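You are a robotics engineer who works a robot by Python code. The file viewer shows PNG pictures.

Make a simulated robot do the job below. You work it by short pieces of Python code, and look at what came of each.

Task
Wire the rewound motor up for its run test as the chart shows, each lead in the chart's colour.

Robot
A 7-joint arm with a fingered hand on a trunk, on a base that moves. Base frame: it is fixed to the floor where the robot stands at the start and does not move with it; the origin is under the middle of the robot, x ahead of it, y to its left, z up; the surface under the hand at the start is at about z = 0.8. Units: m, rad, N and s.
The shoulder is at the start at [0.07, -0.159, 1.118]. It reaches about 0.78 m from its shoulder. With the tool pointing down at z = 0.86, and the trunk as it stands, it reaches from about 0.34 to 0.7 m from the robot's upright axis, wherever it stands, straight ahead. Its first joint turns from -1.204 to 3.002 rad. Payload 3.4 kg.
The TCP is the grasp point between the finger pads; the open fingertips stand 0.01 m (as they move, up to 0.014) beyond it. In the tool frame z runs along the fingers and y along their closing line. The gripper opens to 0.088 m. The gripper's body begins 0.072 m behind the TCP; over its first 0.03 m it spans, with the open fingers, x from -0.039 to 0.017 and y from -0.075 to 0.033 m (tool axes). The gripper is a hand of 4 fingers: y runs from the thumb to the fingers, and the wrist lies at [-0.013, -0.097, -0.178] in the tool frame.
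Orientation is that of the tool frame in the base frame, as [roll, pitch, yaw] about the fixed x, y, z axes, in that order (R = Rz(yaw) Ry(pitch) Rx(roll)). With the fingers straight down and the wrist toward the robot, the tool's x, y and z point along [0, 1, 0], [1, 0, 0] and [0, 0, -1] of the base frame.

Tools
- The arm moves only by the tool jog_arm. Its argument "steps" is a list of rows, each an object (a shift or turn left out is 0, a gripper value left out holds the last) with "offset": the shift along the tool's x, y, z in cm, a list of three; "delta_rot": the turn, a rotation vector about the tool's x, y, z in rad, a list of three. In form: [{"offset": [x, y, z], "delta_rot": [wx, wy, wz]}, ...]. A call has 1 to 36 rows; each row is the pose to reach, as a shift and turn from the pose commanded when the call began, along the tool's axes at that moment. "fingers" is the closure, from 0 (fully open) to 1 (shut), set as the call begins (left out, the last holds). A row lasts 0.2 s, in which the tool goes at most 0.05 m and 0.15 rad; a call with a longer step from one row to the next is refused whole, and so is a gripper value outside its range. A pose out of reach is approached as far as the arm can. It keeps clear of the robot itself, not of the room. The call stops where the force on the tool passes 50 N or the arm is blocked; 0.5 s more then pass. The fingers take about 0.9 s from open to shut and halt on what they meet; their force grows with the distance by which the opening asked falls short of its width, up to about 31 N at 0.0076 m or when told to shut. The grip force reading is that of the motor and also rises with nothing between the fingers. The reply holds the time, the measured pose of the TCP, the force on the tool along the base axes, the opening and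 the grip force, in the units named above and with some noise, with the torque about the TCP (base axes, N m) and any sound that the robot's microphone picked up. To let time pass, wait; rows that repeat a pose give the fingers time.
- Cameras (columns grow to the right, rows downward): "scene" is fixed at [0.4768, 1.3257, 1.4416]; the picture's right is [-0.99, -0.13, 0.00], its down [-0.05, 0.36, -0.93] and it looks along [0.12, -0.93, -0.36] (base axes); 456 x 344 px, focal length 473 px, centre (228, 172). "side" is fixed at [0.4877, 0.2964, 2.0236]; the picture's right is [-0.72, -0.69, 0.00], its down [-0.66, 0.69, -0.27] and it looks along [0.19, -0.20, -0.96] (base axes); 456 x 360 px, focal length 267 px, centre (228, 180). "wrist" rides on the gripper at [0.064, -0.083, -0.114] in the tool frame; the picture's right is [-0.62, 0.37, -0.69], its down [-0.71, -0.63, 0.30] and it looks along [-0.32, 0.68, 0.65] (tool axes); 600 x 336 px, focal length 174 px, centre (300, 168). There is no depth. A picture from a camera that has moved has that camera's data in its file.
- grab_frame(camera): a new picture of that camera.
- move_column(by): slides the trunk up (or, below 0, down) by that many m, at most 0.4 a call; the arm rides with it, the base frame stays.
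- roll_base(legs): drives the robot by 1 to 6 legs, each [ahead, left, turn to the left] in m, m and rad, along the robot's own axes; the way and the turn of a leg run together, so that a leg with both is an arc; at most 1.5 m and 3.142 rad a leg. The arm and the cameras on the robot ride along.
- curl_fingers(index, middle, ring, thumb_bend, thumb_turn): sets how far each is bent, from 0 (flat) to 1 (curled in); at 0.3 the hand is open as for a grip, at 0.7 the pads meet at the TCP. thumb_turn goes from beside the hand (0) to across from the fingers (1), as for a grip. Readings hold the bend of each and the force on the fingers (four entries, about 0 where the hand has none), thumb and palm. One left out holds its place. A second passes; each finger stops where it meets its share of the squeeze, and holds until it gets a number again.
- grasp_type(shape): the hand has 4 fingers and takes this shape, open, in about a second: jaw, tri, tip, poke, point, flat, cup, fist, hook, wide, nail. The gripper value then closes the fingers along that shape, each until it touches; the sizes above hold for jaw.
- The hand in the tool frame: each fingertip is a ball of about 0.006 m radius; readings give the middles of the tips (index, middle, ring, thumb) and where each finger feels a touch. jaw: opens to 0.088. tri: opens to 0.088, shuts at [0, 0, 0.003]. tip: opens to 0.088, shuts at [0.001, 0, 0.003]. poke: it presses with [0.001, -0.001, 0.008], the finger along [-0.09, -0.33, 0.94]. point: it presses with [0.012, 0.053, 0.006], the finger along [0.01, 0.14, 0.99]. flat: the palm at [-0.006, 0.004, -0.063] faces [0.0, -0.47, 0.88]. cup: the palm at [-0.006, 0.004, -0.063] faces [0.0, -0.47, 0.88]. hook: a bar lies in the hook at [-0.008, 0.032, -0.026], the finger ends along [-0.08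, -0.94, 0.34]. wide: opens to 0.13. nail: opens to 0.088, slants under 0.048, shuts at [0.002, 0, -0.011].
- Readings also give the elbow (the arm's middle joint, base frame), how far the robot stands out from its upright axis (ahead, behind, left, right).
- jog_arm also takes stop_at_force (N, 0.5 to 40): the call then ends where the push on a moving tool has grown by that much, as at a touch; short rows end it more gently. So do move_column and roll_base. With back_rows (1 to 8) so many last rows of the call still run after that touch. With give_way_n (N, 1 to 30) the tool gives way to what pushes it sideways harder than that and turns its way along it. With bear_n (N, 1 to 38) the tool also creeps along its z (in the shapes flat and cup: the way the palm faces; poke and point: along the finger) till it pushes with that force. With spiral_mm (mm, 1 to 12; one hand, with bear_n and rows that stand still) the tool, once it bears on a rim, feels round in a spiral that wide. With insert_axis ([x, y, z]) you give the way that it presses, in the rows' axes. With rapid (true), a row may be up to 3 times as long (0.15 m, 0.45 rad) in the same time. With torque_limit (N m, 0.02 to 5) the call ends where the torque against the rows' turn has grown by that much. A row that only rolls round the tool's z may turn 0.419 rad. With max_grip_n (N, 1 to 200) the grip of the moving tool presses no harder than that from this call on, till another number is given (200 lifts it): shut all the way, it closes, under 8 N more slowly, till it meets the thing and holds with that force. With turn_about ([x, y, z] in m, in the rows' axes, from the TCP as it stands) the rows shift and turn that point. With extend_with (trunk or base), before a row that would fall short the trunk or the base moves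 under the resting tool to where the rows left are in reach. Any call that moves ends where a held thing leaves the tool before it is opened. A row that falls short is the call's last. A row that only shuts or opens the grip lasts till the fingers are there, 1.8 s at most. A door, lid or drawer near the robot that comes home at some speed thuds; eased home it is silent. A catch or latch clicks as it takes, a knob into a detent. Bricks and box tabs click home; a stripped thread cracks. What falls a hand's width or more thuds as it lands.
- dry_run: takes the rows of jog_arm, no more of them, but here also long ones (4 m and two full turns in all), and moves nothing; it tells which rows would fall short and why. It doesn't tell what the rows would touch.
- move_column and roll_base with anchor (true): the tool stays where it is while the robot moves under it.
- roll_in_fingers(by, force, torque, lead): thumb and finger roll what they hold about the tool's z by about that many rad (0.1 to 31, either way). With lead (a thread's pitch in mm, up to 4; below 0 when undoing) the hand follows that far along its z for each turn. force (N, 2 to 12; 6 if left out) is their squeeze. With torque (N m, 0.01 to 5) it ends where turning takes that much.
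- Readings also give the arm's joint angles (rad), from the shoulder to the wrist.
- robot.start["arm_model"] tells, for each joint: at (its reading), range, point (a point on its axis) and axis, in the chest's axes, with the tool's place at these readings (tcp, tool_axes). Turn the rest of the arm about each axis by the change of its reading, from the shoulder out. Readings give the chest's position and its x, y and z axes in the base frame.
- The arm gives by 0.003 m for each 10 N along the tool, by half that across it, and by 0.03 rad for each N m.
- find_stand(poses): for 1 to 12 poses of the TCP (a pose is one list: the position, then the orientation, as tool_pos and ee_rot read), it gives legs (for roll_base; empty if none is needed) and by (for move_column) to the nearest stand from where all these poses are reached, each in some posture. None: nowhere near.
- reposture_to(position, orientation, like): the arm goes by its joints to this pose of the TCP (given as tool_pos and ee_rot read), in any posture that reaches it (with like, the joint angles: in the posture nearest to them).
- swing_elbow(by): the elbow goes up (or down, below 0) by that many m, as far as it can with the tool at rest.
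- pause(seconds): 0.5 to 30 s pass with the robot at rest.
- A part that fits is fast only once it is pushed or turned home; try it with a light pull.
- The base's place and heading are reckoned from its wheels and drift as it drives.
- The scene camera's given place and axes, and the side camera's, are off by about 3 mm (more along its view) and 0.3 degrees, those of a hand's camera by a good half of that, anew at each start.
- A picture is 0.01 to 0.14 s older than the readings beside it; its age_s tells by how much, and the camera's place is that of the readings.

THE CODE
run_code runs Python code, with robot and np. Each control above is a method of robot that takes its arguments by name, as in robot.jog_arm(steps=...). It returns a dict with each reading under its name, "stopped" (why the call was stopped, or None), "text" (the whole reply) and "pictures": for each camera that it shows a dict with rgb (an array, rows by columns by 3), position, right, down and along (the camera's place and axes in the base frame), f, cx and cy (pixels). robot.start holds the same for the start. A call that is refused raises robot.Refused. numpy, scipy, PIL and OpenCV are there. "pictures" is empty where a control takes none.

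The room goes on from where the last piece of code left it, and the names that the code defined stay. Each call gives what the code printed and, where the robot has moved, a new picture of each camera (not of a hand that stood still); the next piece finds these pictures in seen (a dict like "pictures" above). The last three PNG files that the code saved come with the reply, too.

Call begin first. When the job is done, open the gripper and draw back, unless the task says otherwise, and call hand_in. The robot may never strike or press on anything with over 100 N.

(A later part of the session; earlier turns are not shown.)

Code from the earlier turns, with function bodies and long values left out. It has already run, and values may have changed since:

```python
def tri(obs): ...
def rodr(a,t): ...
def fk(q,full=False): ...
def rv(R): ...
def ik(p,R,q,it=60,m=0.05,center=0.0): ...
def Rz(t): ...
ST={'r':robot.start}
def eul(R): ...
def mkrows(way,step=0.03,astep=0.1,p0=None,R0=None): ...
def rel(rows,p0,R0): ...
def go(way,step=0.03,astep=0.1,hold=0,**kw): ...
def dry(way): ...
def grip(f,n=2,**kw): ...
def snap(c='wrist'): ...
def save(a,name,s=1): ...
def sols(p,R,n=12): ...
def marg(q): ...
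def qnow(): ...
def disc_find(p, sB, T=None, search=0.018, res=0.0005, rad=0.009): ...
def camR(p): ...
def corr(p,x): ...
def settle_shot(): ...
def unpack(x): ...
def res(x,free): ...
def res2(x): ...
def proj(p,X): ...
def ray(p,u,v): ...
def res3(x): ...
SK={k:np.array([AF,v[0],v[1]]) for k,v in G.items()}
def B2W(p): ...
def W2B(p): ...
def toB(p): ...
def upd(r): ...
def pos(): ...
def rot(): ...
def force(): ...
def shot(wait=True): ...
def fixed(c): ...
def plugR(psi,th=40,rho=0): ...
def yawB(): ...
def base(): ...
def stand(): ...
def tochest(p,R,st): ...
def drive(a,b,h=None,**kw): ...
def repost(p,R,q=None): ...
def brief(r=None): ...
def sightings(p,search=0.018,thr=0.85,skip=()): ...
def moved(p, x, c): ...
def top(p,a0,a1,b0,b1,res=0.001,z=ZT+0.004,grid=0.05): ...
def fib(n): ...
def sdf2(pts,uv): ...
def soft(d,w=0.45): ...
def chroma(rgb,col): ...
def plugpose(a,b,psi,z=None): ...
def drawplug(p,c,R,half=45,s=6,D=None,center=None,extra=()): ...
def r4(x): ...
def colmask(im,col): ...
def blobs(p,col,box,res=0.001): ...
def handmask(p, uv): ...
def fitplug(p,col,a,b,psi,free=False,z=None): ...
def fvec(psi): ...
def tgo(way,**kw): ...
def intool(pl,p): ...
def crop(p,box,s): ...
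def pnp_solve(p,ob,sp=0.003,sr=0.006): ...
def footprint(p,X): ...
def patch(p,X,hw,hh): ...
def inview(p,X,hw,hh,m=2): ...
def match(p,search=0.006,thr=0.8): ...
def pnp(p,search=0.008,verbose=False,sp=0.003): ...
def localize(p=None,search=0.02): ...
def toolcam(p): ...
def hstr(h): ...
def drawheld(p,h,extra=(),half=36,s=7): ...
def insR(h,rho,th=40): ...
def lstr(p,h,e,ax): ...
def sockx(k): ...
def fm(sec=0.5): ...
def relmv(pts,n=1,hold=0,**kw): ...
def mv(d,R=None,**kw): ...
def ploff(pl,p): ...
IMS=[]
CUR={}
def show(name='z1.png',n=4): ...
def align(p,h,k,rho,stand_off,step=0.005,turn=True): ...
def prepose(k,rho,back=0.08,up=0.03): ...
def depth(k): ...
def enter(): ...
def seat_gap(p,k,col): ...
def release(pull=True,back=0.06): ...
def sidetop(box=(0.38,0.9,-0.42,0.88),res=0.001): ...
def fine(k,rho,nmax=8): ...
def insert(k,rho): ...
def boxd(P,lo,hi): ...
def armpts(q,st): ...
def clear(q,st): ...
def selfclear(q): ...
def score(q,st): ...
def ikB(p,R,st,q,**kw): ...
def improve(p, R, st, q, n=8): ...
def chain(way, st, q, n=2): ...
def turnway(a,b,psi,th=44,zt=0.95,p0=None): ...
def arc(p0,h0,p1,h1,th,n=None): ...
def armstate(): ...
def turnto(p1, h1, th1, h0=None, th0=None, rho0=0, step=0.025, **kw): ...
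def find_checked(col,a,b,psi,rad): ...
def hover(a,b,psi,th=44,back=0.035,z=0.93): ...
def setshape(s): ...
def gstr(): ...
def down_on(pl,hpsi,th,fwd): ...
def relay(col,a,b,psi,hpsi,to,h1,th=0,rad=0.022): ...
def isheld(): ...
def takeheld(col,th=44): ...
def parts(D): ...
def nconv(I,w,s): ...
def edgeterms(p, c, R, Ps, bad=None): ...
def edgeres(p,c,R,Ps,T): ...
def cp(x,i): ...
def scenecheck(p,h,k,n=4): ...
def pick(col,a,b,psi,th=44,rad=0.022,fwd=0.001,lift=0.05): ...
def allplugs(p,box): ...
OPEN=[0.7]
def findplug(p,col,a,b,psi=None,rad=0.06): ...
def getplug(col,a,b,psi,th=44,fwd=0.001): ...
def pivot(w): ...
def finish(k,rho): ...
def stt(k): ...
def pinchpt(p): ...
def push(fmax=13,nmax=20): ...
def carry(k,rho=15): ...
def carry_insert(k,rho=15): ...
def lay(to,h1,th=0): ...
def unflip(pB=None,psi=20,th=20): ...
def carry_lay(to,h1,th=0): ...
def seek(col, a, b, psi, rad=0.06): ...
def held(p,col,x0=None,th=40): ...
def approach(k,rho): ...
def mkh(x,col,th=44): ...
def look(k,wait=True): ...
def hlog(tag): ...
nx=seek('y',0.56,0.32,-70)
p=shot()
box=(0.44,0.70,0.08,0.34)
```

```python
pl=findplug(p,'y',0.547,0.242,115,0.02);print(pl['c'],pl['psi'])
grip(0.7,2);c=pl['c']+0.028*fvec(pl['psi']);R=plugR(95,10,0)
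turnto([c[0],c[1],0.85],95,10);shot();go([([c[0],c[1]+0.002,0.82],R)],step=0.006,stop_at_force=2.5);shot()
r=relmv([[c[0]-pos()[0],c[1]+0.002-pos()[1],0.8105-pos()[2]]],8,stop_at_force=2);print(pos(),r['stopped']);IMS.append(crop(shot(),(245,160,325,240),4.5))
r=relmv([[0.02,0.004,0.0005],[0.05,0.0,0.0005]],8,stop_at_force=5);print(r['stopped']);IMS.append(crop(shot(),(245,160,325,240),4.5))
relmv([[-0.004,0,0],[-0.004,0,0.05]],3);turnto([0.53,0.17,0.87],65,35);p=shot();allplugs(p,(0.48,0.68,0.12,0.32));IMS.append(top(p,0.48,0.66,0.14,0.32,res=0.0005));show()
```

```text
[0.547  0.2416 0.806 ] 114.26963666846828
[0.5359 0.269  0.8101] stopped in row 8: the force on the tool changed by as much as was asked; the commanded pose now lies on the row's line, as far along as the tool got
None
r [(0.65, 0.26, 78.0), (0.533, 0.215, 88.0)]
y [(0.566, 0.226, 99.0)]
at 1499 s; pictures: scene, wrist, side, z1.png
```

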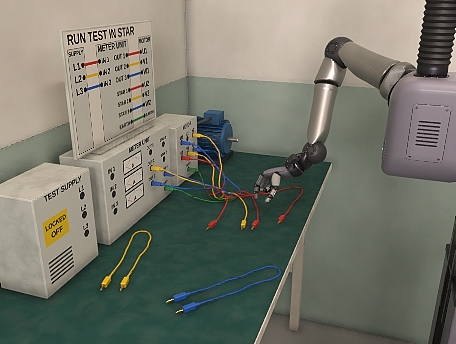

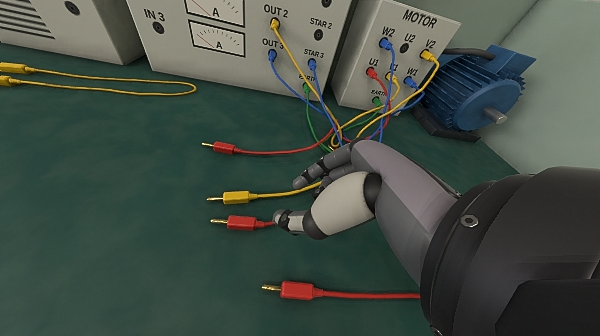

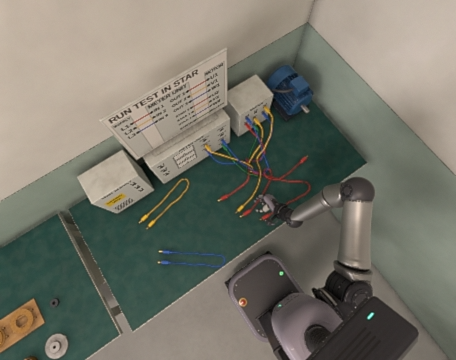

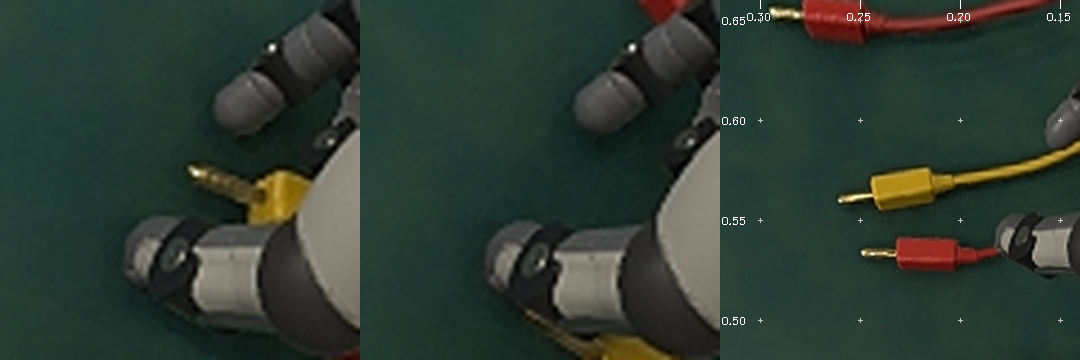

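```python
OPEN[0]=0.78;getplug('y',0.566,0.229,99,fwd=0.002);OPEN[0]=0.7
turnto([0.56,0.22,0.97],10,44,step=0.015);drive(0.19,0.30);localize()
carry_insert('STAR2',15);brief();show()
```

```text
plug y [0.5661 0.2301] 99.5 rms 0.12
down: off mm [2.8 0.2 2.7] dyaw 1.0 F [0.3 0.2 0.3] clear 0.027 self 0.216 marg 0.91
held mm [-2.9 -0.4  1.4] yaw/pitch/roll [-0.4  1.1  2.7] rms 0.23 open 0.0059 ff [13.5, 0.0, 13.5] idx [1.8 8.8 3.3] thumb [ 1.6 -9.2  1.7]
base [0.19  0.308 0.204] None
localize good 16 of 16 shift mm [-3.2  1.9 -0.5] yaw -0.21
pre ypr [ 1. -3. -4.] dx -1.8 rms 0.12 | clear 0.129 self 0.185 marg 0.68
localize good 13 of 13 shift mm [0.1 1.1 1.1] yaw -0.06
fine -4.1,-3.0,-3.6/-6,-5 -5.9,0.6,2.1/0,1 -2.9,-0.6,-0.5/-0,-0 -2.9,-0.7,-0.4/-0,-0 | held mm [-3.6  0.4  2.1] yaw/pitch/roll [ 0.8 -2.3  1.2] rms 0.12 pnp 3 cam a 0.805
enter [ 4.7 -0.2  0.2] [-1.5 -0.  -0.1] 
push depth/F(off): 7/4,0.7,0.4(3) 10/4,-0.1,0.5(3) 11/3,-1.3,-0.7(3) 13/6,-0.8,-0.6(1) 13/9,0.9,0.3(2) 14/10,0.9,-0.6(2) 15/11,-0.5,0.8(2) 19/8,-0.4,0.9(2) 19/11,0.9,0.0(2) 20/12,0.7,-1.1(2) 20/13,-0.7,1.3(3)
released STAR2 pull N 1.7 gap mm 0.2 pnp 2
t 1574.2 P [0.7917 0.1139 0.9832] F [-0.7 -0.2  0.4] open 0.0268 gf 0.1 q [1.98 0.62 0.79 1.74 1.03 1.2  0.08] stop None
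at 1574 s; pictures: scene, wrist, side, z1.png
```

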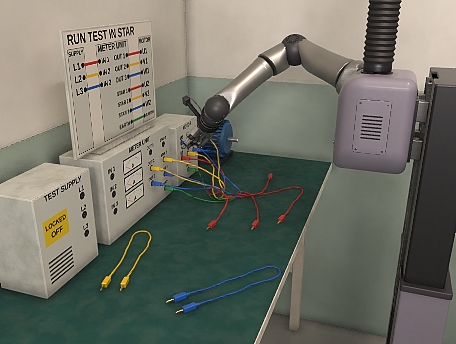

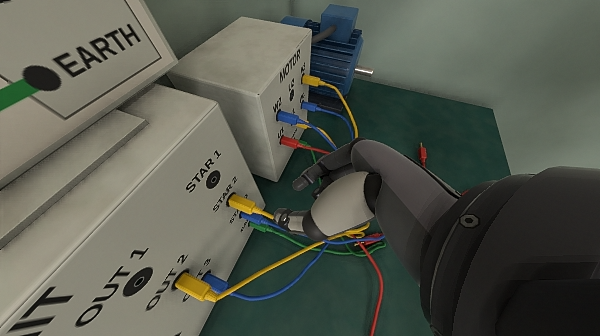

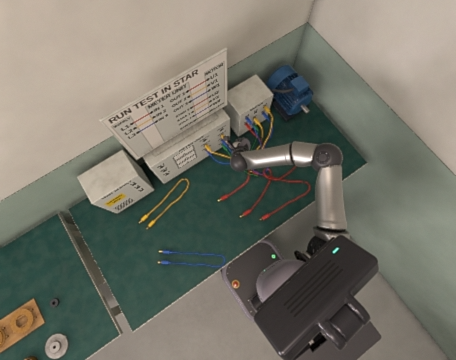

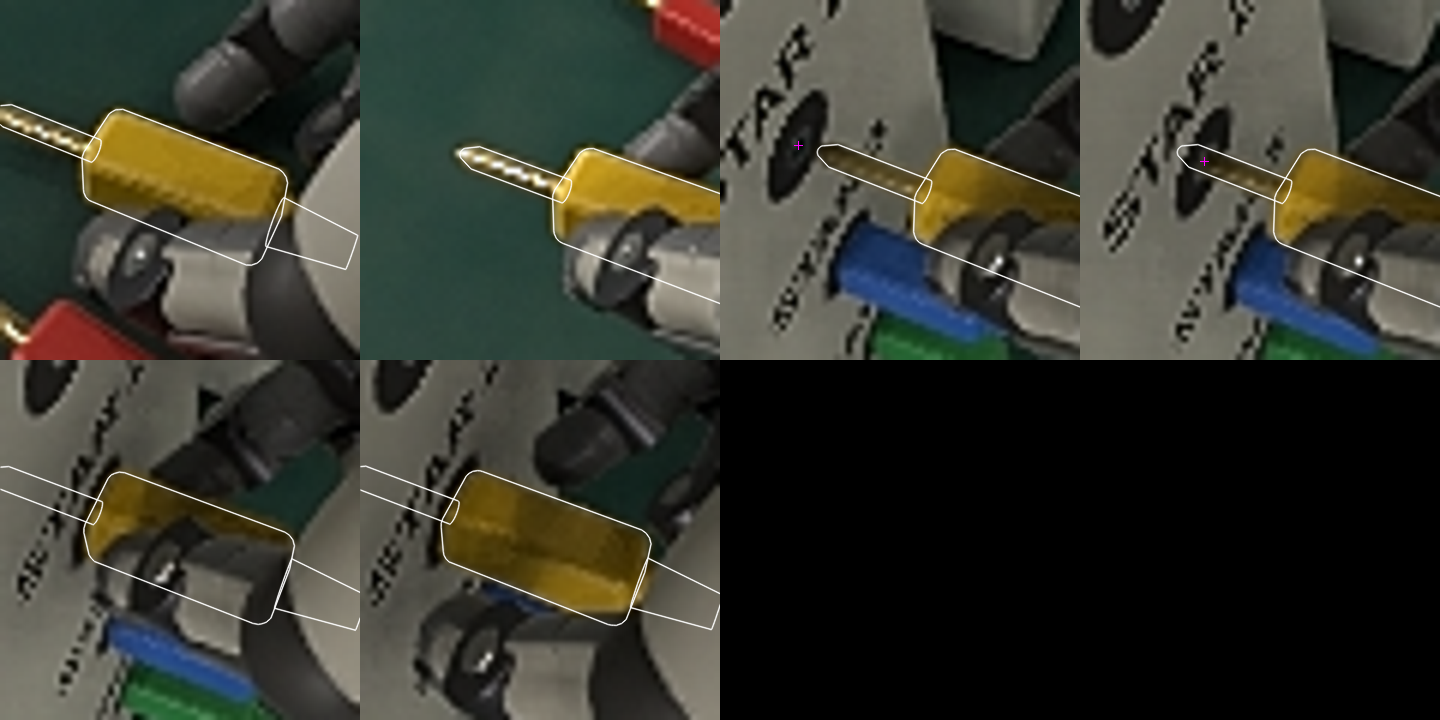

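```python
mv([-0.09,0,0.03]);nx=seek('r',0.585,-0.153,-72);getplug('r',*nx)
turnto([0.62,-0.10,1.0],-10,44,step=0.015)
carry_insert('U2',5);brief();show()
```

```text
seek [ 0.584 -0.158] -83 rms 0.13
plug r [ 0.5836 -0.1587] -82.9 rms 0.13
down: off mm [ 1.5 -1.3  2. ] dyaw 0.1 F [0.3 0.4 0.8] clear 0.027 self 0.211 marg 0.52
open 0.0000 ff [0.0, 0.0, 0.1] idx [  3.8 -11.9  -3.4] thumb [-5.   5.7 -1.9]
Traceback (most recent call last):
  File "code92", line 2, in <module>
    mv([-0.09,0,0.03]);nx=seek('r',0.585,-0.153,-72);getplug('r',*nx)
                                                     ~~~~~~~^^^^^^^^^
  File "code51", line 4, in pick
    grip(1.0,4,max_grip_n=7);grip(1.0,2,max_grip_n=200);r=relmv([[0,0,0.01],[0,0,lift]],3);takeheld(col,th)
                                                                                           ~~~~~~~~^^^^^^^^
RuntimeError: not held
at 1598 s; pictures: scene, wrist, side, z1.png
```

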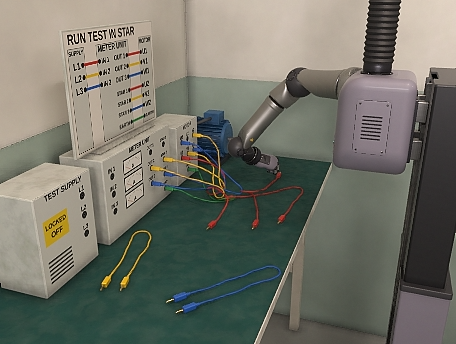

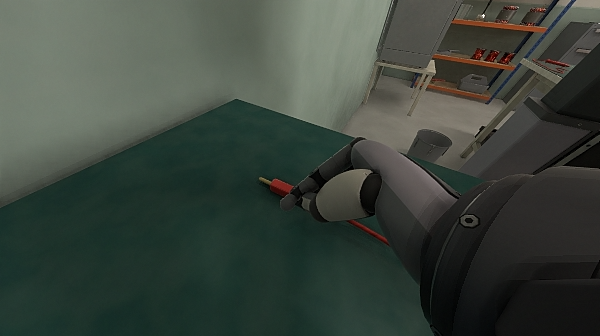

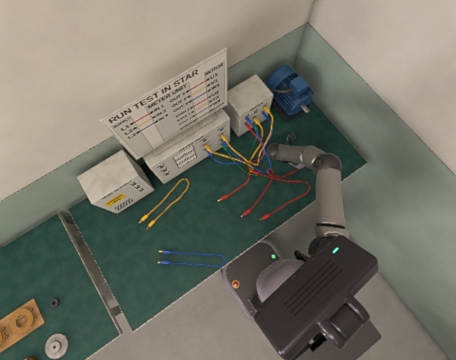

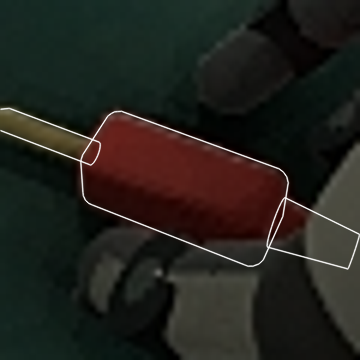

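```python
lib29=r'''
def pick(col,a,b,psi,th=44,rad=0.022,fwd=0.001,lift=0.05):
    pl=find_checked(col,a,b,psi,rad);down_on(pl,pl['psi'],th,fwd);ST['h']=pl['psi']
    def dx(): ft=np.array(ST['r']['fingertips']);return (ft[0,0]-ft[3,0])*1000
    lg=[]
    for n in (6,10,200):
        grip(1.0,4 if n==6 else 2,max_grip_n=n);lg.append(round(dx(),1))
        if not isheld() or abs(dx())>7:
            print('bad grip at',n,lg,gstr());grip(0.7,2);relmv([[0,0,0.01],[0,0,lift]],3);show();raise RuntimeError('bad grip, let go on the bench')
    relmv([[0,0,0.008]],4);lg.append(round(dx(),1));print('scissor',lg)
    r=relmv([[0,0,lift-0.008]],4);takeheld(col,th)
'''
open('lib29.py','w').write(lib29);exec(lib29)
grip(0.7,3);nx=seek('r',0.565,-0.19,-90);getplug('r',*nx)
turnto([0.62,-0.10,1.0],-10,44,step=0.015)
carry_insert('U2',5);brief();show()
```

```text
seek [ 0.557 -0.182] -88 rms 0.13
plug r [ 0.5572 -0.1822] -87.9 rms 0.13
down: off mm [0.4 1.9 3.6] dyaw -0.1 F [-0.2 -0.1  0.4] clear 0.028 self 0.215 marg 0.52
scissor [np.float64(0.4), np.float64(0.4), np.float64(1.4), np.float64(0.3)]
held mm [-1.7  0.5  2.1] yaw/pitch/roll [ 0.7 -1.4 -3.2] rms 0.12 open 0.0076 ff [14.0, 0.0, 14.1] idx [1.2 8.  2.6] thumb [ 0.9 -9.6  2.2]
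pre ypr [  4. -22.  -8.] dx -1.3 rms 0.15 | clear 0.131 self 0.175 marg 0.67
Traceback (most recent call last):
  File "code93", line 17, in <module>
    carry_insert('U2',5);brief();show()
    ~~~~~~~~~~~~^^^^^^^^
RuntimeError: plug skewed in the pinch
at 1631 s; pictures: scene, wrist, side, z1.png
```

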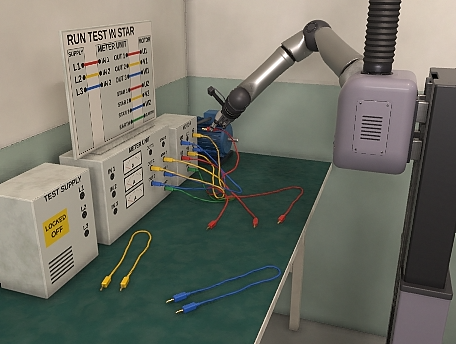

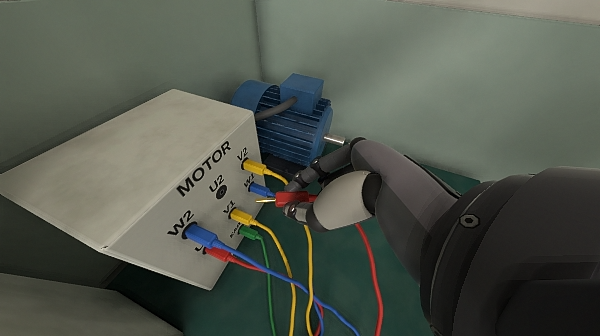

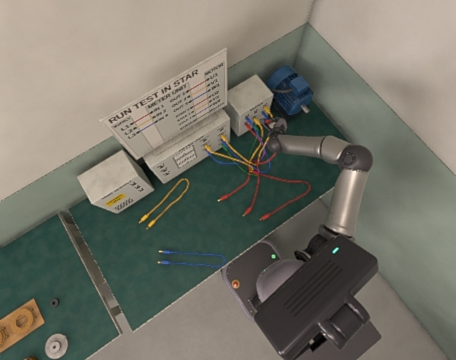

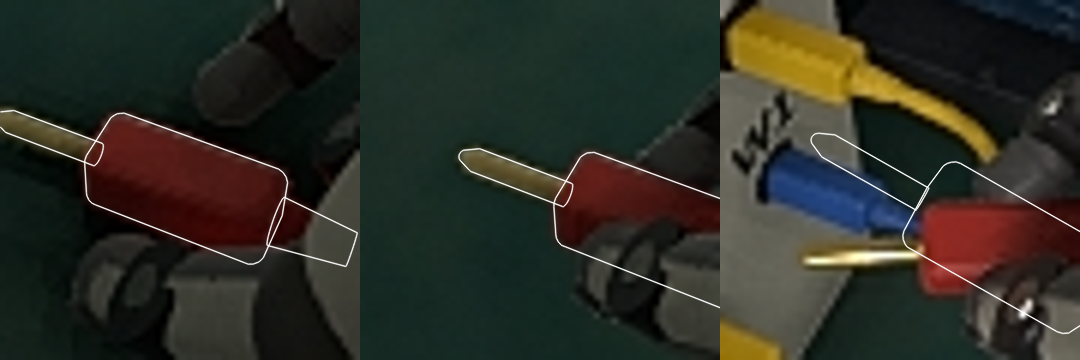

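```python
for i in range(6):
    p=shot();h=held(p,'r',CUR['h']['x'],44);print(hstr(h),gstr(),force().round(1));IMS.append(drawheld(p,h,half=30,s=6))
IMS[:]=IMS[-4:];show();save(crop(fixed('scene'),(170,110,310,240),6),'z2.png')
```

```text
held mm [0.7 0.6 3.3] yaw/pitch/roll [  4.2 -27.4  -5.7] rms 0.21 open 0.0068 ff [13.9, 0.0, 13.8] idx [2.5 8.8 2.8] thumb [  4.2 -10.1   1.6] [ 0.2 -0.1 -0.3]
held mm [0.7 0.6 3.4] yaw/pitch/roll [  4.3 -27.5  -6. ] rms 0.21 open 0.0068 ff [13.9, 0.1, 14.0] idx [2.5 8.8 2.8] thumb [  4.2 -10.1   1.6] [ 0.1 -0.4  0.3]
held mm [-0.2  0.5  2.7] yaw/pitch/roll [  2.5 -12.3  -5.7] rms 0.13 open 0.0068 ff [13.8, 0.1, 13.9] idx [2.5 8.8 2.8] thumb [  2.2 -10.    2.3] [-0.1  0.1 -0.5]
held mm [-0.3  0.6  1.7] yaw/pitch/roll [  3.2 -24.3  -6.1] rms 0.17 open 0.0057 ff [12.9, 0.1, 12.9] idx [0.4 9.4 2.2] thumb [ 3.2 -9.6  2.5] [-0.5 -0.  -0.1]
held mm [-0.1  0.5  1.8] yaw/pitch/roll [ 11.6 -34.4  24.2] rms 0.16 open 0.0057 ff [12.9, 0.0, 12.9] idx [0.4 9.4 2.2] thumb [ 3.2 -9.6  2.5] [-0.1  0.  -0.1]
held mm [-0.5  0.5  2. ] yaw/pitch/roll [  3.4 -24.7  -5.3] rms 0.18 open 0.0057 ff [13.0, 0.1, 13.0] idx [0.4 9.4 2.2] thumb [ 3.2 -9.6  2.5] [0.3 0.1 0.3]
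at 1636 s; pictures: scene, wrist, side, z1.png, z2.png
```

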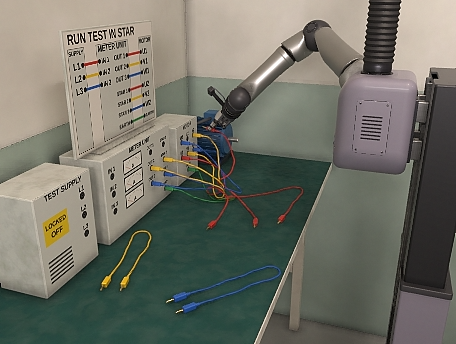

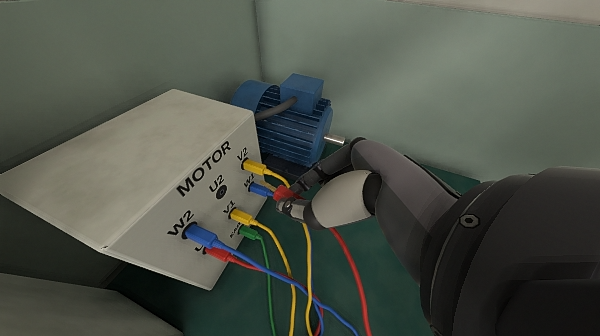

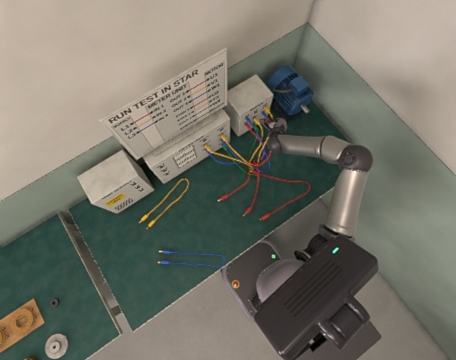

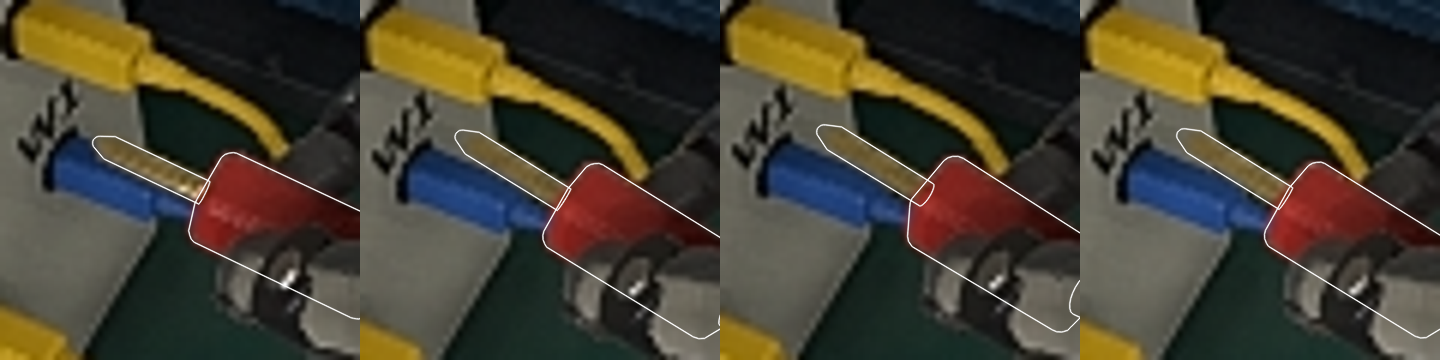

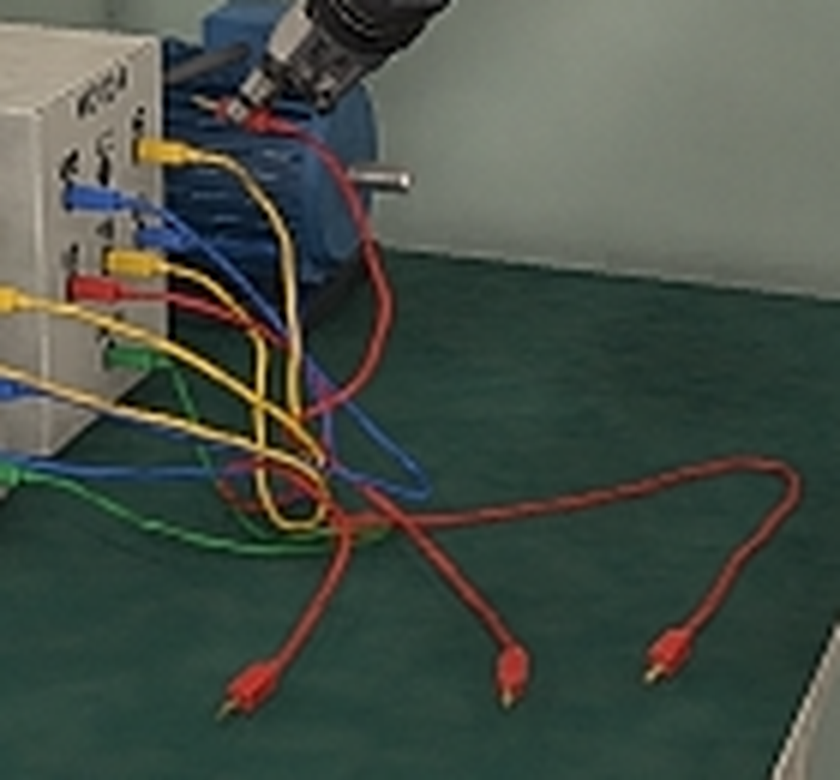

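```python
k='U2';CUR['k']=k;CUR['rho']=5;localize()
R=plugR(0,42,5);h=held(shot(),'r',CUR['h']['x'],44)
pt=SK[k]-[0.022+0.033,0,0.008]-R@[0.001,-0.001,0.003]
r=go([(pt,R)],step=0.005,stop_at_force=4);brief()
for i in range(6):
    p=pnp(shot());h=held(p,'r',h['x'],44);print(((p['tp']+p['tR']@h['tip']-SK[k])*1000).round(1),hstr(h),gstr());IMS.append(drawheld(p,h,sockx(k),half=30,s=6))
IMS[:]=IMS[-4:];show();save(crop(fixed('scene'),(170,110,310,240),5),'z2.png')
```

```text
localize good 6 of 6 shift mm [-1.3  1.6  1. ] yaw 0.04
t 1640.1 P [ 0.8072 -0.0575  0.9452] F [0.  0.5 0.1] open 0.0057 gf 13.7 q [2.05 0.68 0.34 1.53 0.89 0.81 0.02] stop None
   ! touch: [[0.0007, 0.0061, 0.0033], -, -, [0.0012, -0.0061, 0.0034]]
[-24.   -1.5  -2.2] held mm [-1.1  0.5  1.5] yaw/pitch/roll [ -2.1 -10.9  -1.3] rms 0.11 open 0.0057 ff [13.0, 0.1, 13.0] idx [0.4 9.4 2.2] thumb [ 0.1 -9.6  2.8]
[-24.   -1.7  -2.4] held mm [-1.1  0.5  1.5] yaw/pitch/roll [ -2.1 -10.6  -1.1] rms 0.11 open 0.0057 ff [13.0, 0.0, 13.0] idx [0.4 9.4 2.2] thumb [ 0.1 -9.6  2.8]
[-24.   -1.6  -2.3] held mm [-1.1  0.5  1.5] yaw/pitch/roll [ -2.1 -10.9  -0.5] rms 0.11 open 0.0057 ff [13.1, 0.0, 12.9] idx [0.4 9.4 2.2] thumb [ 0.1 -9.6  2.8]
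[-24.   -1.6  -2.3] held mm [-1.1  0.5  1.5] yaw/pitch/roll [ -2.2 -10.7  -0.6] rms 0.11 open 0.0057 ff [13.0, 0.0, 12.9] idx [0.4 9.4 2.2] thumb [ 0.1 -9.6  2.8]
[-24.   -1.6  -2.3] held mm [-1.1  0.5  1.5] yaw/pitch/roll [ -2.  -10.9  -0.8] rms 0.11 open 0.0057 ff [13.0, 0.1, 13.0] idx [0.4 9.4 2.2] thumb [ 0.1 -9.6  2.8]
[-24.   -1.6  -2.3] held mm [-1.1  0.5  1.5] yaw/pitch/roll [ -2.  -10.9  -0.7] rms 0.11 open 0.0057 ff [13.0, 0.1, 13.0] idx [0.4 9.4 2.2] thumb [ 0.1 -9.6  2.8]
at 1643 s; pictures: scene, wrist, side, z1.png, z2.png
```

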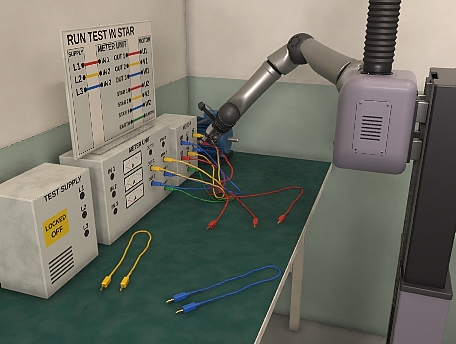

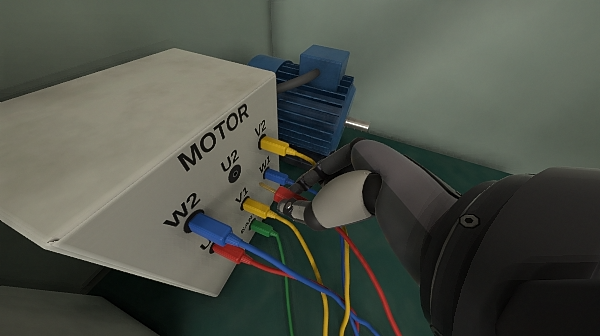

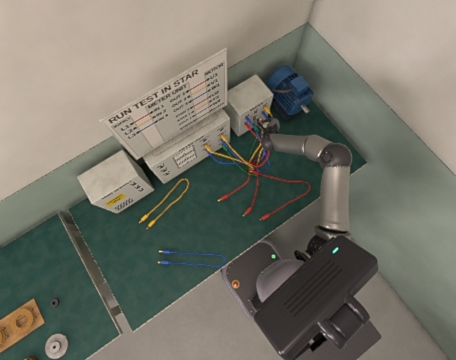

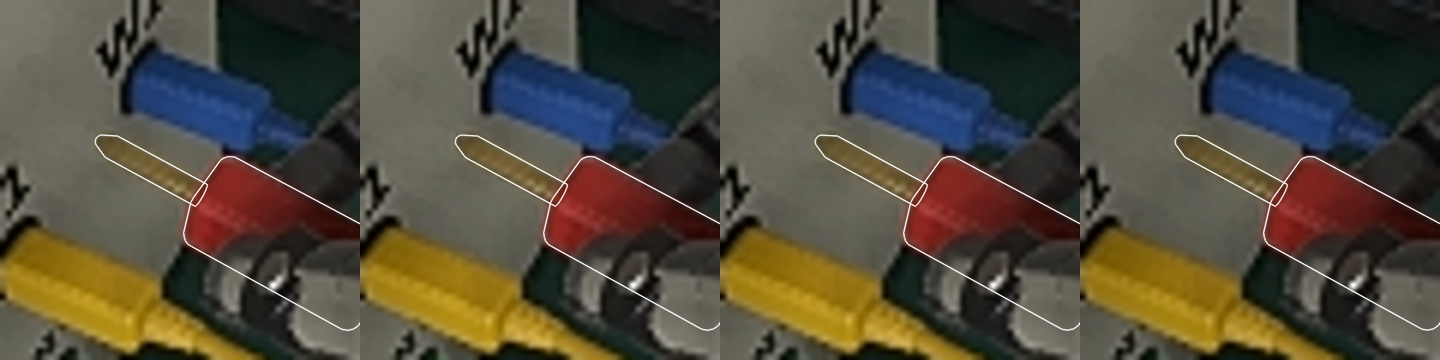

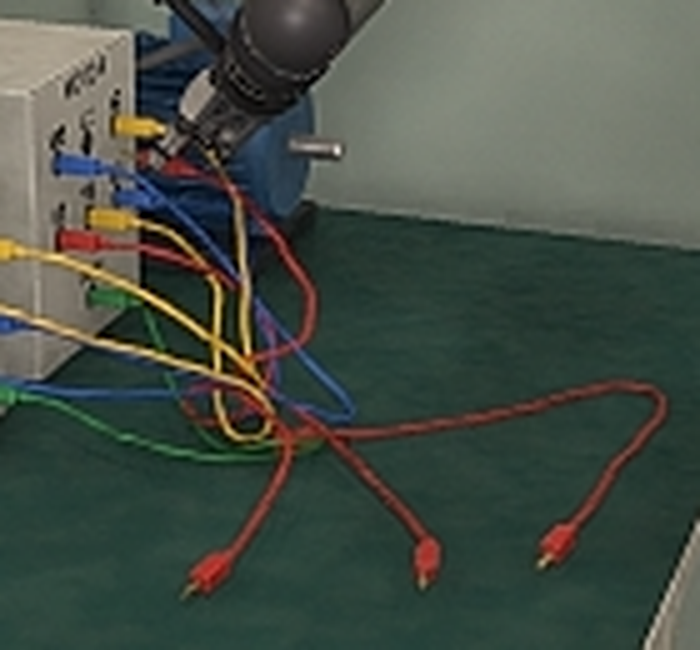

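```python
CUR['h']=h;align(p,h,k,5,0.010);p,h,e,ax=look(k);align(p,h,k,5,0.005,turn=False);finish(k,5);ST['h']=0;brief();show()
```

```text
fine -6.0,-0.5,0.9/4,-0 -2.6,-4.2,-0.5/-2,-0 -3.3,0.9,-0.0/1,-0 -3.3,0.9,0.0/1,-0 | held mm [-1.3  0.5  1.5] yaw/pitch/roll [ -1.2 -10.9  -0.2] rms 0.12 pnp 4 cam a 0.817
enter [5.9 1.  0.5] [-2.4 -0.4 -0.2] 
pivot deg [ 0.  -2.6  1.3]
pnp: few 1
pnp: few 1
push depth/F(off): 7/5,-0.4,-0.3(0) 10/5,0.1,0.1(2) 12/6,0.7,0.8(1) 13/11,1.6,0.3(2) 15/9,-0.4,-0.1(2) 15/11,-0.2,-0.6(1) 19/9,-0.0,0.3(1) 20/13,2.0,0.5(2) 20/12,0.8,0.7(1) 19/12,-0.5,0.7(1)
pnp: few 1
released U2 pull N 2.8 gap mm -1.2 pnp 1
t 1685.6 P [ 0.7941 -0.0646  1.0002] F [0.1 0.3 1. ] open 0.0277 gf 0.0 q [ 2.27  0.72  0.28  1.6   1.13  0.8  -0.34] stop None
at 1686 s; pictures: scene, wrist, side, z1.png
```

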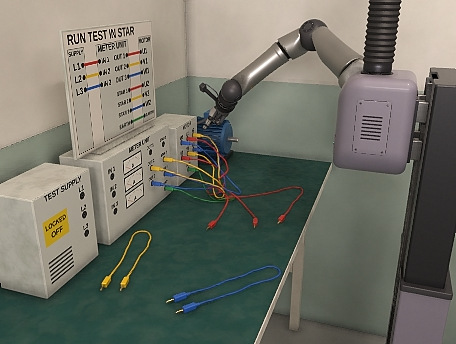

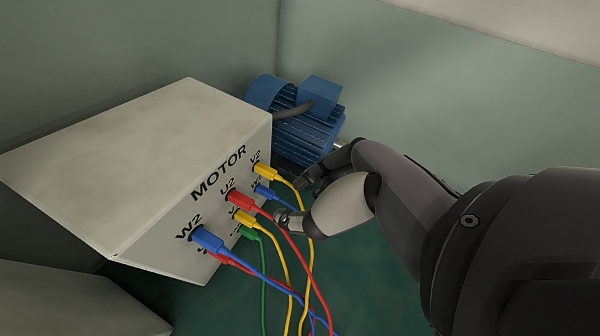

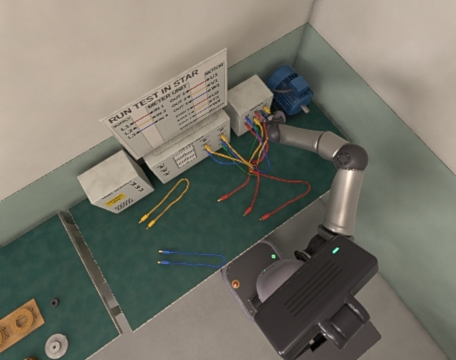

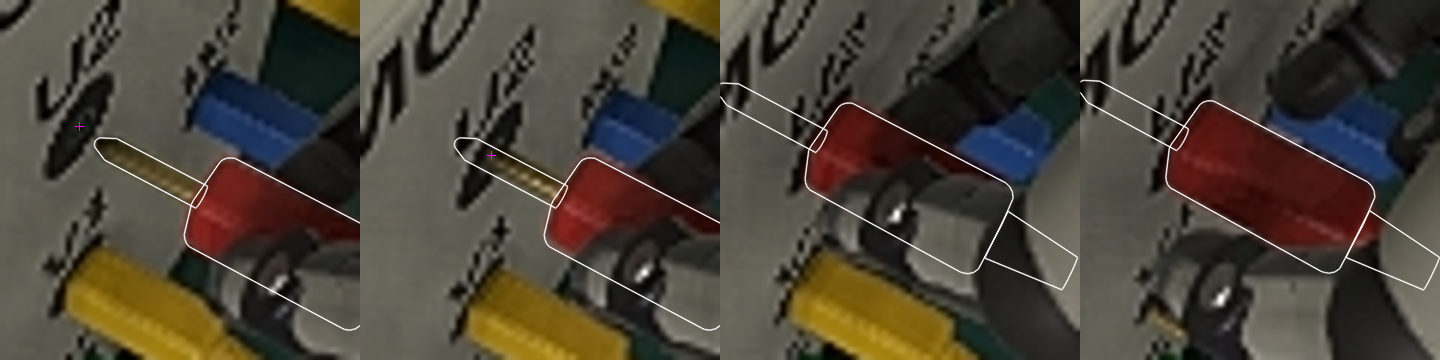

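```python
mv([-0.09,0,0.02]);turnto([0.66,0.1,1.02],20,44);drive(0.09,0.35);localize()
nx=seek('r',0.535,0.19,95,rad=0.045);getplug('r',*nx)
turnto([0.55,0.18,0.96],10,44,step=0.015);drive(0.19,0.32);localize()
h=CUR['h'];turnto([0.72,0.13,1.0],0,44,step=0.015);hlog('near');brief();show()
```

```text
base [ 0.095  0.34  -0.321] None
localize good 16 of 16 shift mm [ 3.3 -3.5 -0.2] yaw 0.03
seek [0.537 0.206] 103 rms 0.12
plug r [0.5365 0.2068] 103.1 rms 0.12
down: off mm [2.2 1.8 2.5] dyaw -0.7 F [-0.2 -0.4  0.4] clear 0.027 self 0.236 marg 0.85
bad grip at 6 [np.float64(1.0)] open 0.0099 ff [2.9, 0.0, 2.9] idx [ 0.4 11.   3.5] thumb [ -0.6 -10.4   2.2]
Traceback (most recent call last):
  File "code97", line 3, in <module>
    nx=seek('r',0.535,0.19,95,rad=0.045);getplug('r',*nx)
                                         ~~~~~~~^^^^^^^^^
RuntimeError: bad grip, let go on the bench
at 1715 s; pictures: scene, wrist, side, z1.png
```

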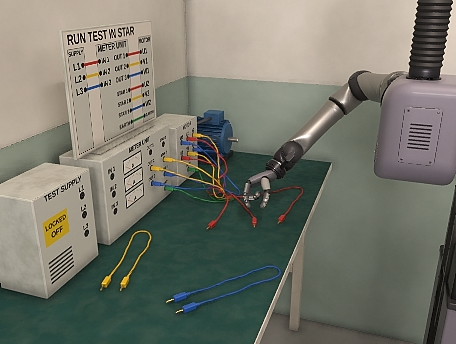

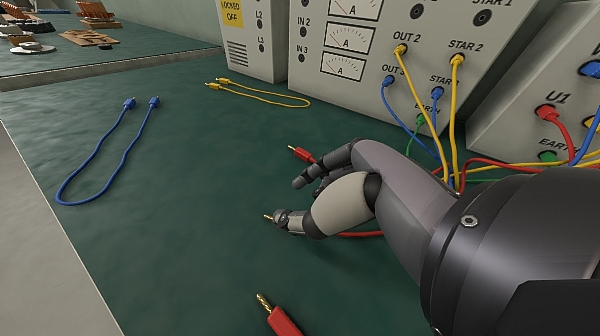

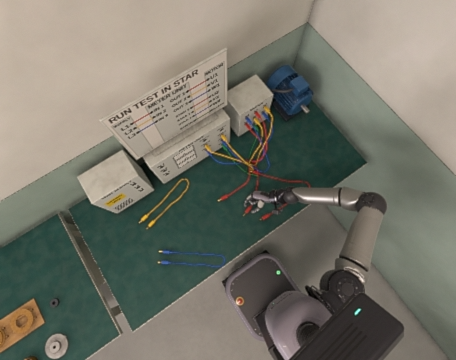

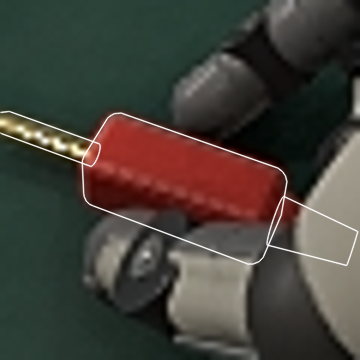

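```python
def isheld():
    r=ST['r'];ft=np.array(r['fingertips']);return r['finger forces'][4]>1.2 and 0.014<ft[0,1]-ft[3,1]<0.026
getplug('r',0.5365,0.207,103)
turnto([0.55,0.18,0.96],10,44,step=0.015);drive(0.19,0.32);localize()
turnto([0.74,0.13,0.995],0,44,step=0.015);hlog('near');brief();IMS[:]=[drawheld(shot(False),CUR['h'],half=30,s=6)];show()
```

```text
plug r [0.5397 0.2057] 106.0 rms 0.11
down: off mm [ 2.9 -0.7  1. ] dyaw 1.0 F [-0.2  0.1  0.7] clear 0.029 self 0.234 marg 0.89
scissor [np.float64(-0.2), np.float64(0.7), np.float64(0.7), np.float64(0.7)]
held mm [-0.5  0.4 -1.6] yaw/pitch/roll [-2.5  3.9  4. ] rms 0.23 open 0.0024 ff [14.7, 0.0, 14.7] idx [1.1 6.8 4. ] thumb [  1.  -11.9   3.4]
base [ 0.191  0.325 -0.007] None
localize good 12 of 14 shift mm [-2.5 -1.8  0.3] yaw 0.01
near ypr [ 6. -7. -5.] dx 1.6 rms 0.12 | t 1741.6 P [0.742  0.1294 0.9949] F [ 0.3 -0.  -0.2] open 0.0032 gf 13.8 q [ 1.2   0.83  1.72  1.96  0.37  1.86 -0.31] stop None
   ! touch: [[0.0009, 0.0038, 0.0038], -, -, [0.0007, -0.0079, 0.002]]
at 1742 s; pictures: scene, wrist, side, z1.png
```

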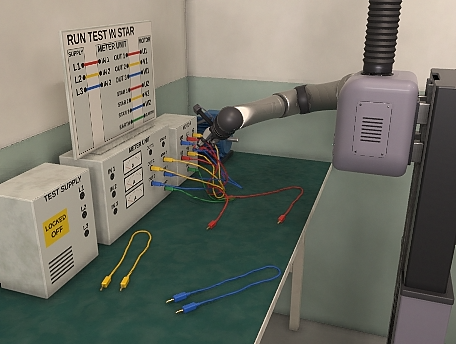

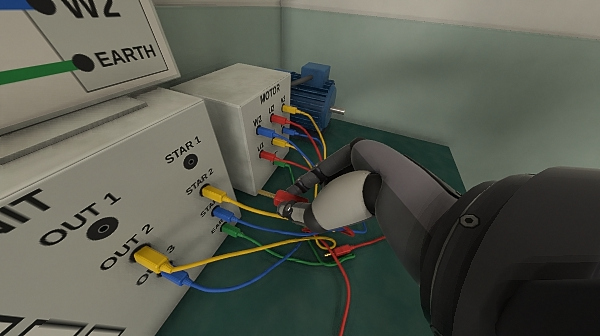

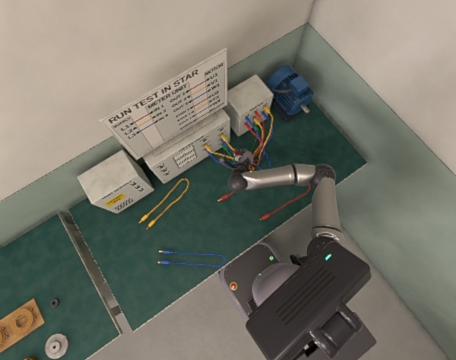

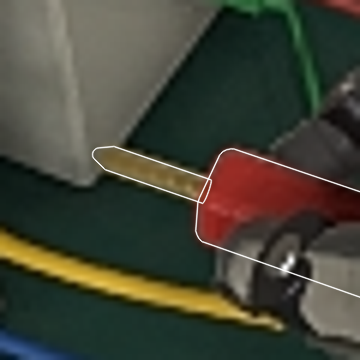

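```python
def elbowz(): return ST['r']['elbow'][2]
print(elbowz());upd(robot.swing_elbow(by=0.14));print(elbowz(),qnow(),armstate())
insert('STAR1',15);ST['h']=0;brief();show()
```

```text
1.1296
1.2671 [1.936 0.663 0.85  1.967 0.829 1.555 0.127] clear 0.156 self 0.190 marg 0.45
localize good 9 of 9 shift mm [-0.5  0.6 -0.3] yaw -0.2
fine -4.9,-0.2,0.4/0,1 -3.8,1.1,-0.6/2,0 -2.8,-0.1,-0.3/0,-1 -2.8,-0.2,-0.6/-0,-1 | held mm [-1.7  0.8 -1.2] yaw/pitch/roll [ 5.  -1.8 -4.2] rms 0.13 pnp 3 cam a 0.81
enter [ 5.4 -0.6  0.1] [-1.4  0.4 -0.8] 
pivot deg [ 0.  -0.1  0. ]
pnp: few 1
pnp: few 1
push depth/F(off): 7/3,-0.2,-0.2(2) 9/8,0.7,-0.3(3) 12/4,-0.2,-0.4(3) 13/8,0.6,0.0(2) 15/9,0.1,-0.0(1) 16/11,-0.2,-0.5(1) 19/9,0.6,-0.1(1) 20/10,-0.1,-0.7(1) 20/14,1.1,-0.6(2) 20/13,0.1,-1.0(3)
released STAR1 pull N 3.6 gap mm -0.0 pnp 2
t 1792.7 P [0.7899 0.1129 1.0305] F [-0.2  0.7 -0.1] open 0.0274 gf 0.0 q [ 1.96  0.74  1.    1.72  1.08  1.37 -0.09] stop None
at 1793 s; pictures: scene, wrist, side, z1.png
```

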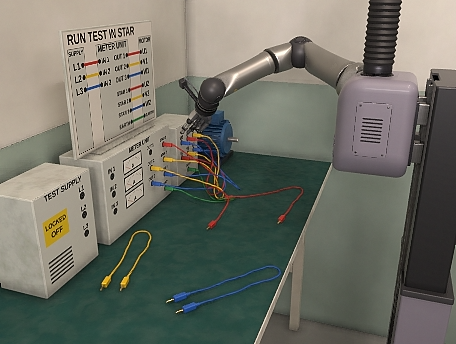

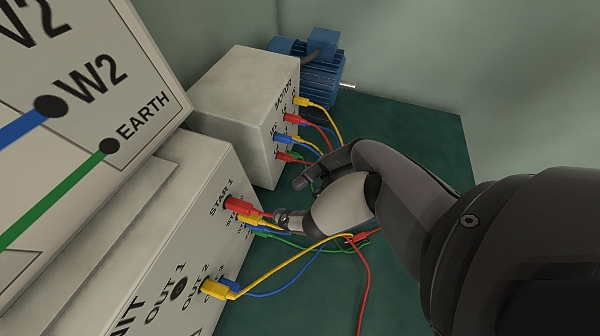

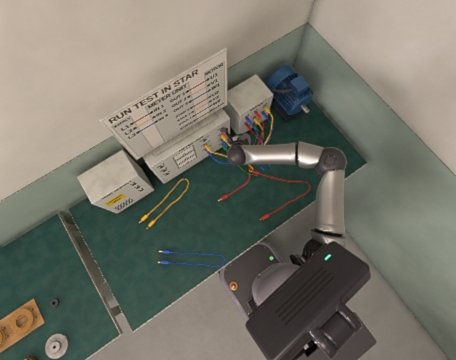

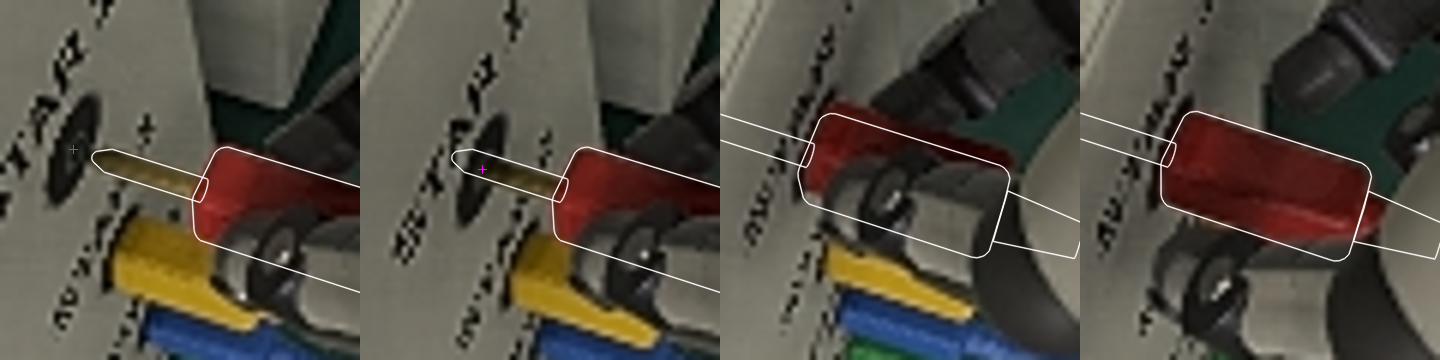

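```python
lib30=r'''
def elbowup():
    q=qnow()
    if q[5]>1.7 or q[2]>1.35:
        z=ST['r']['elbow'][2];upd(robot.swing_elbow(by=0.12));print('elbow',z,'->',ST['r']['elbow'][2],qnow().round(2))
def steady_insert(k,rho=15):
    CUR['k']=k;CUR['rho']=rho;localize();elbowup()
    R=plugR(0,43,rho);pt=SK[k]-[0.022+0.033,0,0.0]-R@[0.001,-0.001,0.003]
    w=[(pt+[-0.03,0,0.02],R),(pt,R)];t=dry(w+[(pt+[0.05,0,0],R)])
    if not t.startswith('every'): raise RuntimeError(t[:600])
    go(w[:1],step=0.012);r=go(w[1:],step=0.005,stop_at_force=4)
    if r['stopped']: brief();raise RuntimeError('stopped on approach')
    for so in (0.012,0.005):
        p,h,e,ax=look(k);print(hstr(h),'F',force().round(1))
        if h['rms']>0.25 or np.abs(np.degrees(h['x'][3:5])).max()>16: IMS.append(drawheld(p,h,half=30,s=6));show();raise RuntimeError('plug skewed in the pinch')
        align(p,h,k,rho,so,turn=np.degrees(np.hypot(*ax[1:]))>2)
    finish(k,rho);ST['h']=0
'''
open('lib30.py','w').write(lib30);exec(lib30)
mv([-0.09,0.03,0.0]);nx=seek('r',0.65,0.26,78,rad=0.04);getplug('r',*nx)
turnto([0.70,0.24,0.95],10,44,step=0.012);hlog('mid');brief()
steady_insert('OUT1',10);brief();show()
```

```text
seek [0.65  0.262] 84 rms 0.11
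plug r [0.6488 0.263 ] 84.3 rms 0.11
down: off mm [0.9 0.9 1.8] dyaw 0.8 F [-0.2 -0.   0.3] clear 0.027 self 0.196 marg 0.67
scissor [np.float64(0.0), np.float64(0.3), np.float64(0.0), np.float64(0.1)]
held mm [ 0.2  0.4 -0.4] yaw/pitch/roll [0.4 1.7 3.6] rms 0.20 open 0.0054 ff [14.0, 0.0, 14.2] idx [1.1 7.9 1.9] thumb [  1.  -11.4   1.9]
mid ypr [ 1. -5.  0.] dx -0.6 rms 0.13 | t 1821.0 P [0.6993 0.2404 0.951 ] F [-0.1 -0.3 -0.2] open 0.0054 gf 14.3 q [1.46 0.55 1.24 2.01 0.53 1.84 0.05] stop None
   ! touch: [[0.0008, 0.0047, 0.0032], -, -, [0.0009, -0.0063, 0.0029]]
localize good 10 of 12 shift mm [1.1 1.6 0.5] yaw -0.02
elbow 1.1666 -> 1.2889 [1.97 0.23 0.7  2.02 0.94 1.47 0.44]
held mm [ 0.1  0.8 -0.4] yaw/pitch/roll [ 1.9 -8.  -5. ] rms 0.09 F [ 0.  -0.2 -0.3]
held mm [ 0.   0.8 -0.4] yaw/pitch/roll [ 2.6 -7.8 -4.4] rms 0.10 F [-0.1  0.   0.2]
fine -4.3,-1.9,2.5/-2,3 -5.0,1.5,1.1/1,3 -3.2,0.8,1.0/1,5 -4.7,-0.8,-0.8/-1,-1 -2.1,-2.0,-0.8/-5,-2 -5.5,0.3,3.3/2,6 -4.4,0.5,1.0/2,5 -4.1,3.3,-2.5/8,3 | held mm [ 1.2  0.7 -0.2] yaw/pitch/roll [  0.1 -17.7  -3.5] rms 0.16 pnp 4 cam a 0.819
enter [ 5.3 -0.8  1.1] [-0.2 -0.3 -0.4] 
pivot deg [ 0.  -2.9  1.2]
pnp: few 0
pnp: few 0
pnp: few 0
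pnp: few 1
pnp: few 0
push depth/F(off): 8/4,-0.5,-0.3(3) 9/5,-1.7,-0.8(4) 10/5,-1.0,0.5(3) 13/3,-1.4,-1.1(3) 13/7,-0.5,0.9(3) 15/10,-0.2,0.5(2) 16/13,0.9,0.1(3) 18/13,2.2,-0.6(2) 18/14,1.7,-0.5(3) 18/12,0.5,-0.6(3) 17/11,-0.7,0.1(2) 22/8,-0.4,-0.2(2) 24/10,0.3,0.1(1) 22/13,-0.4,-0.1(2) 22/15,0.3,-0.4(2)
released OUT1 pull N 1.4 gap mm 0.1 pnp 2
t 1895.3 P [0.795  0.1995 1.0362] F [ 1.1 -0.3  0.3] open 0.0259 gf 0.1 q [ 2.1   0.42  0.82  1.66  1.3   1.27 -0.13] stop None
at 1895 s; pictures: scene, wrist, side, z1.png
```

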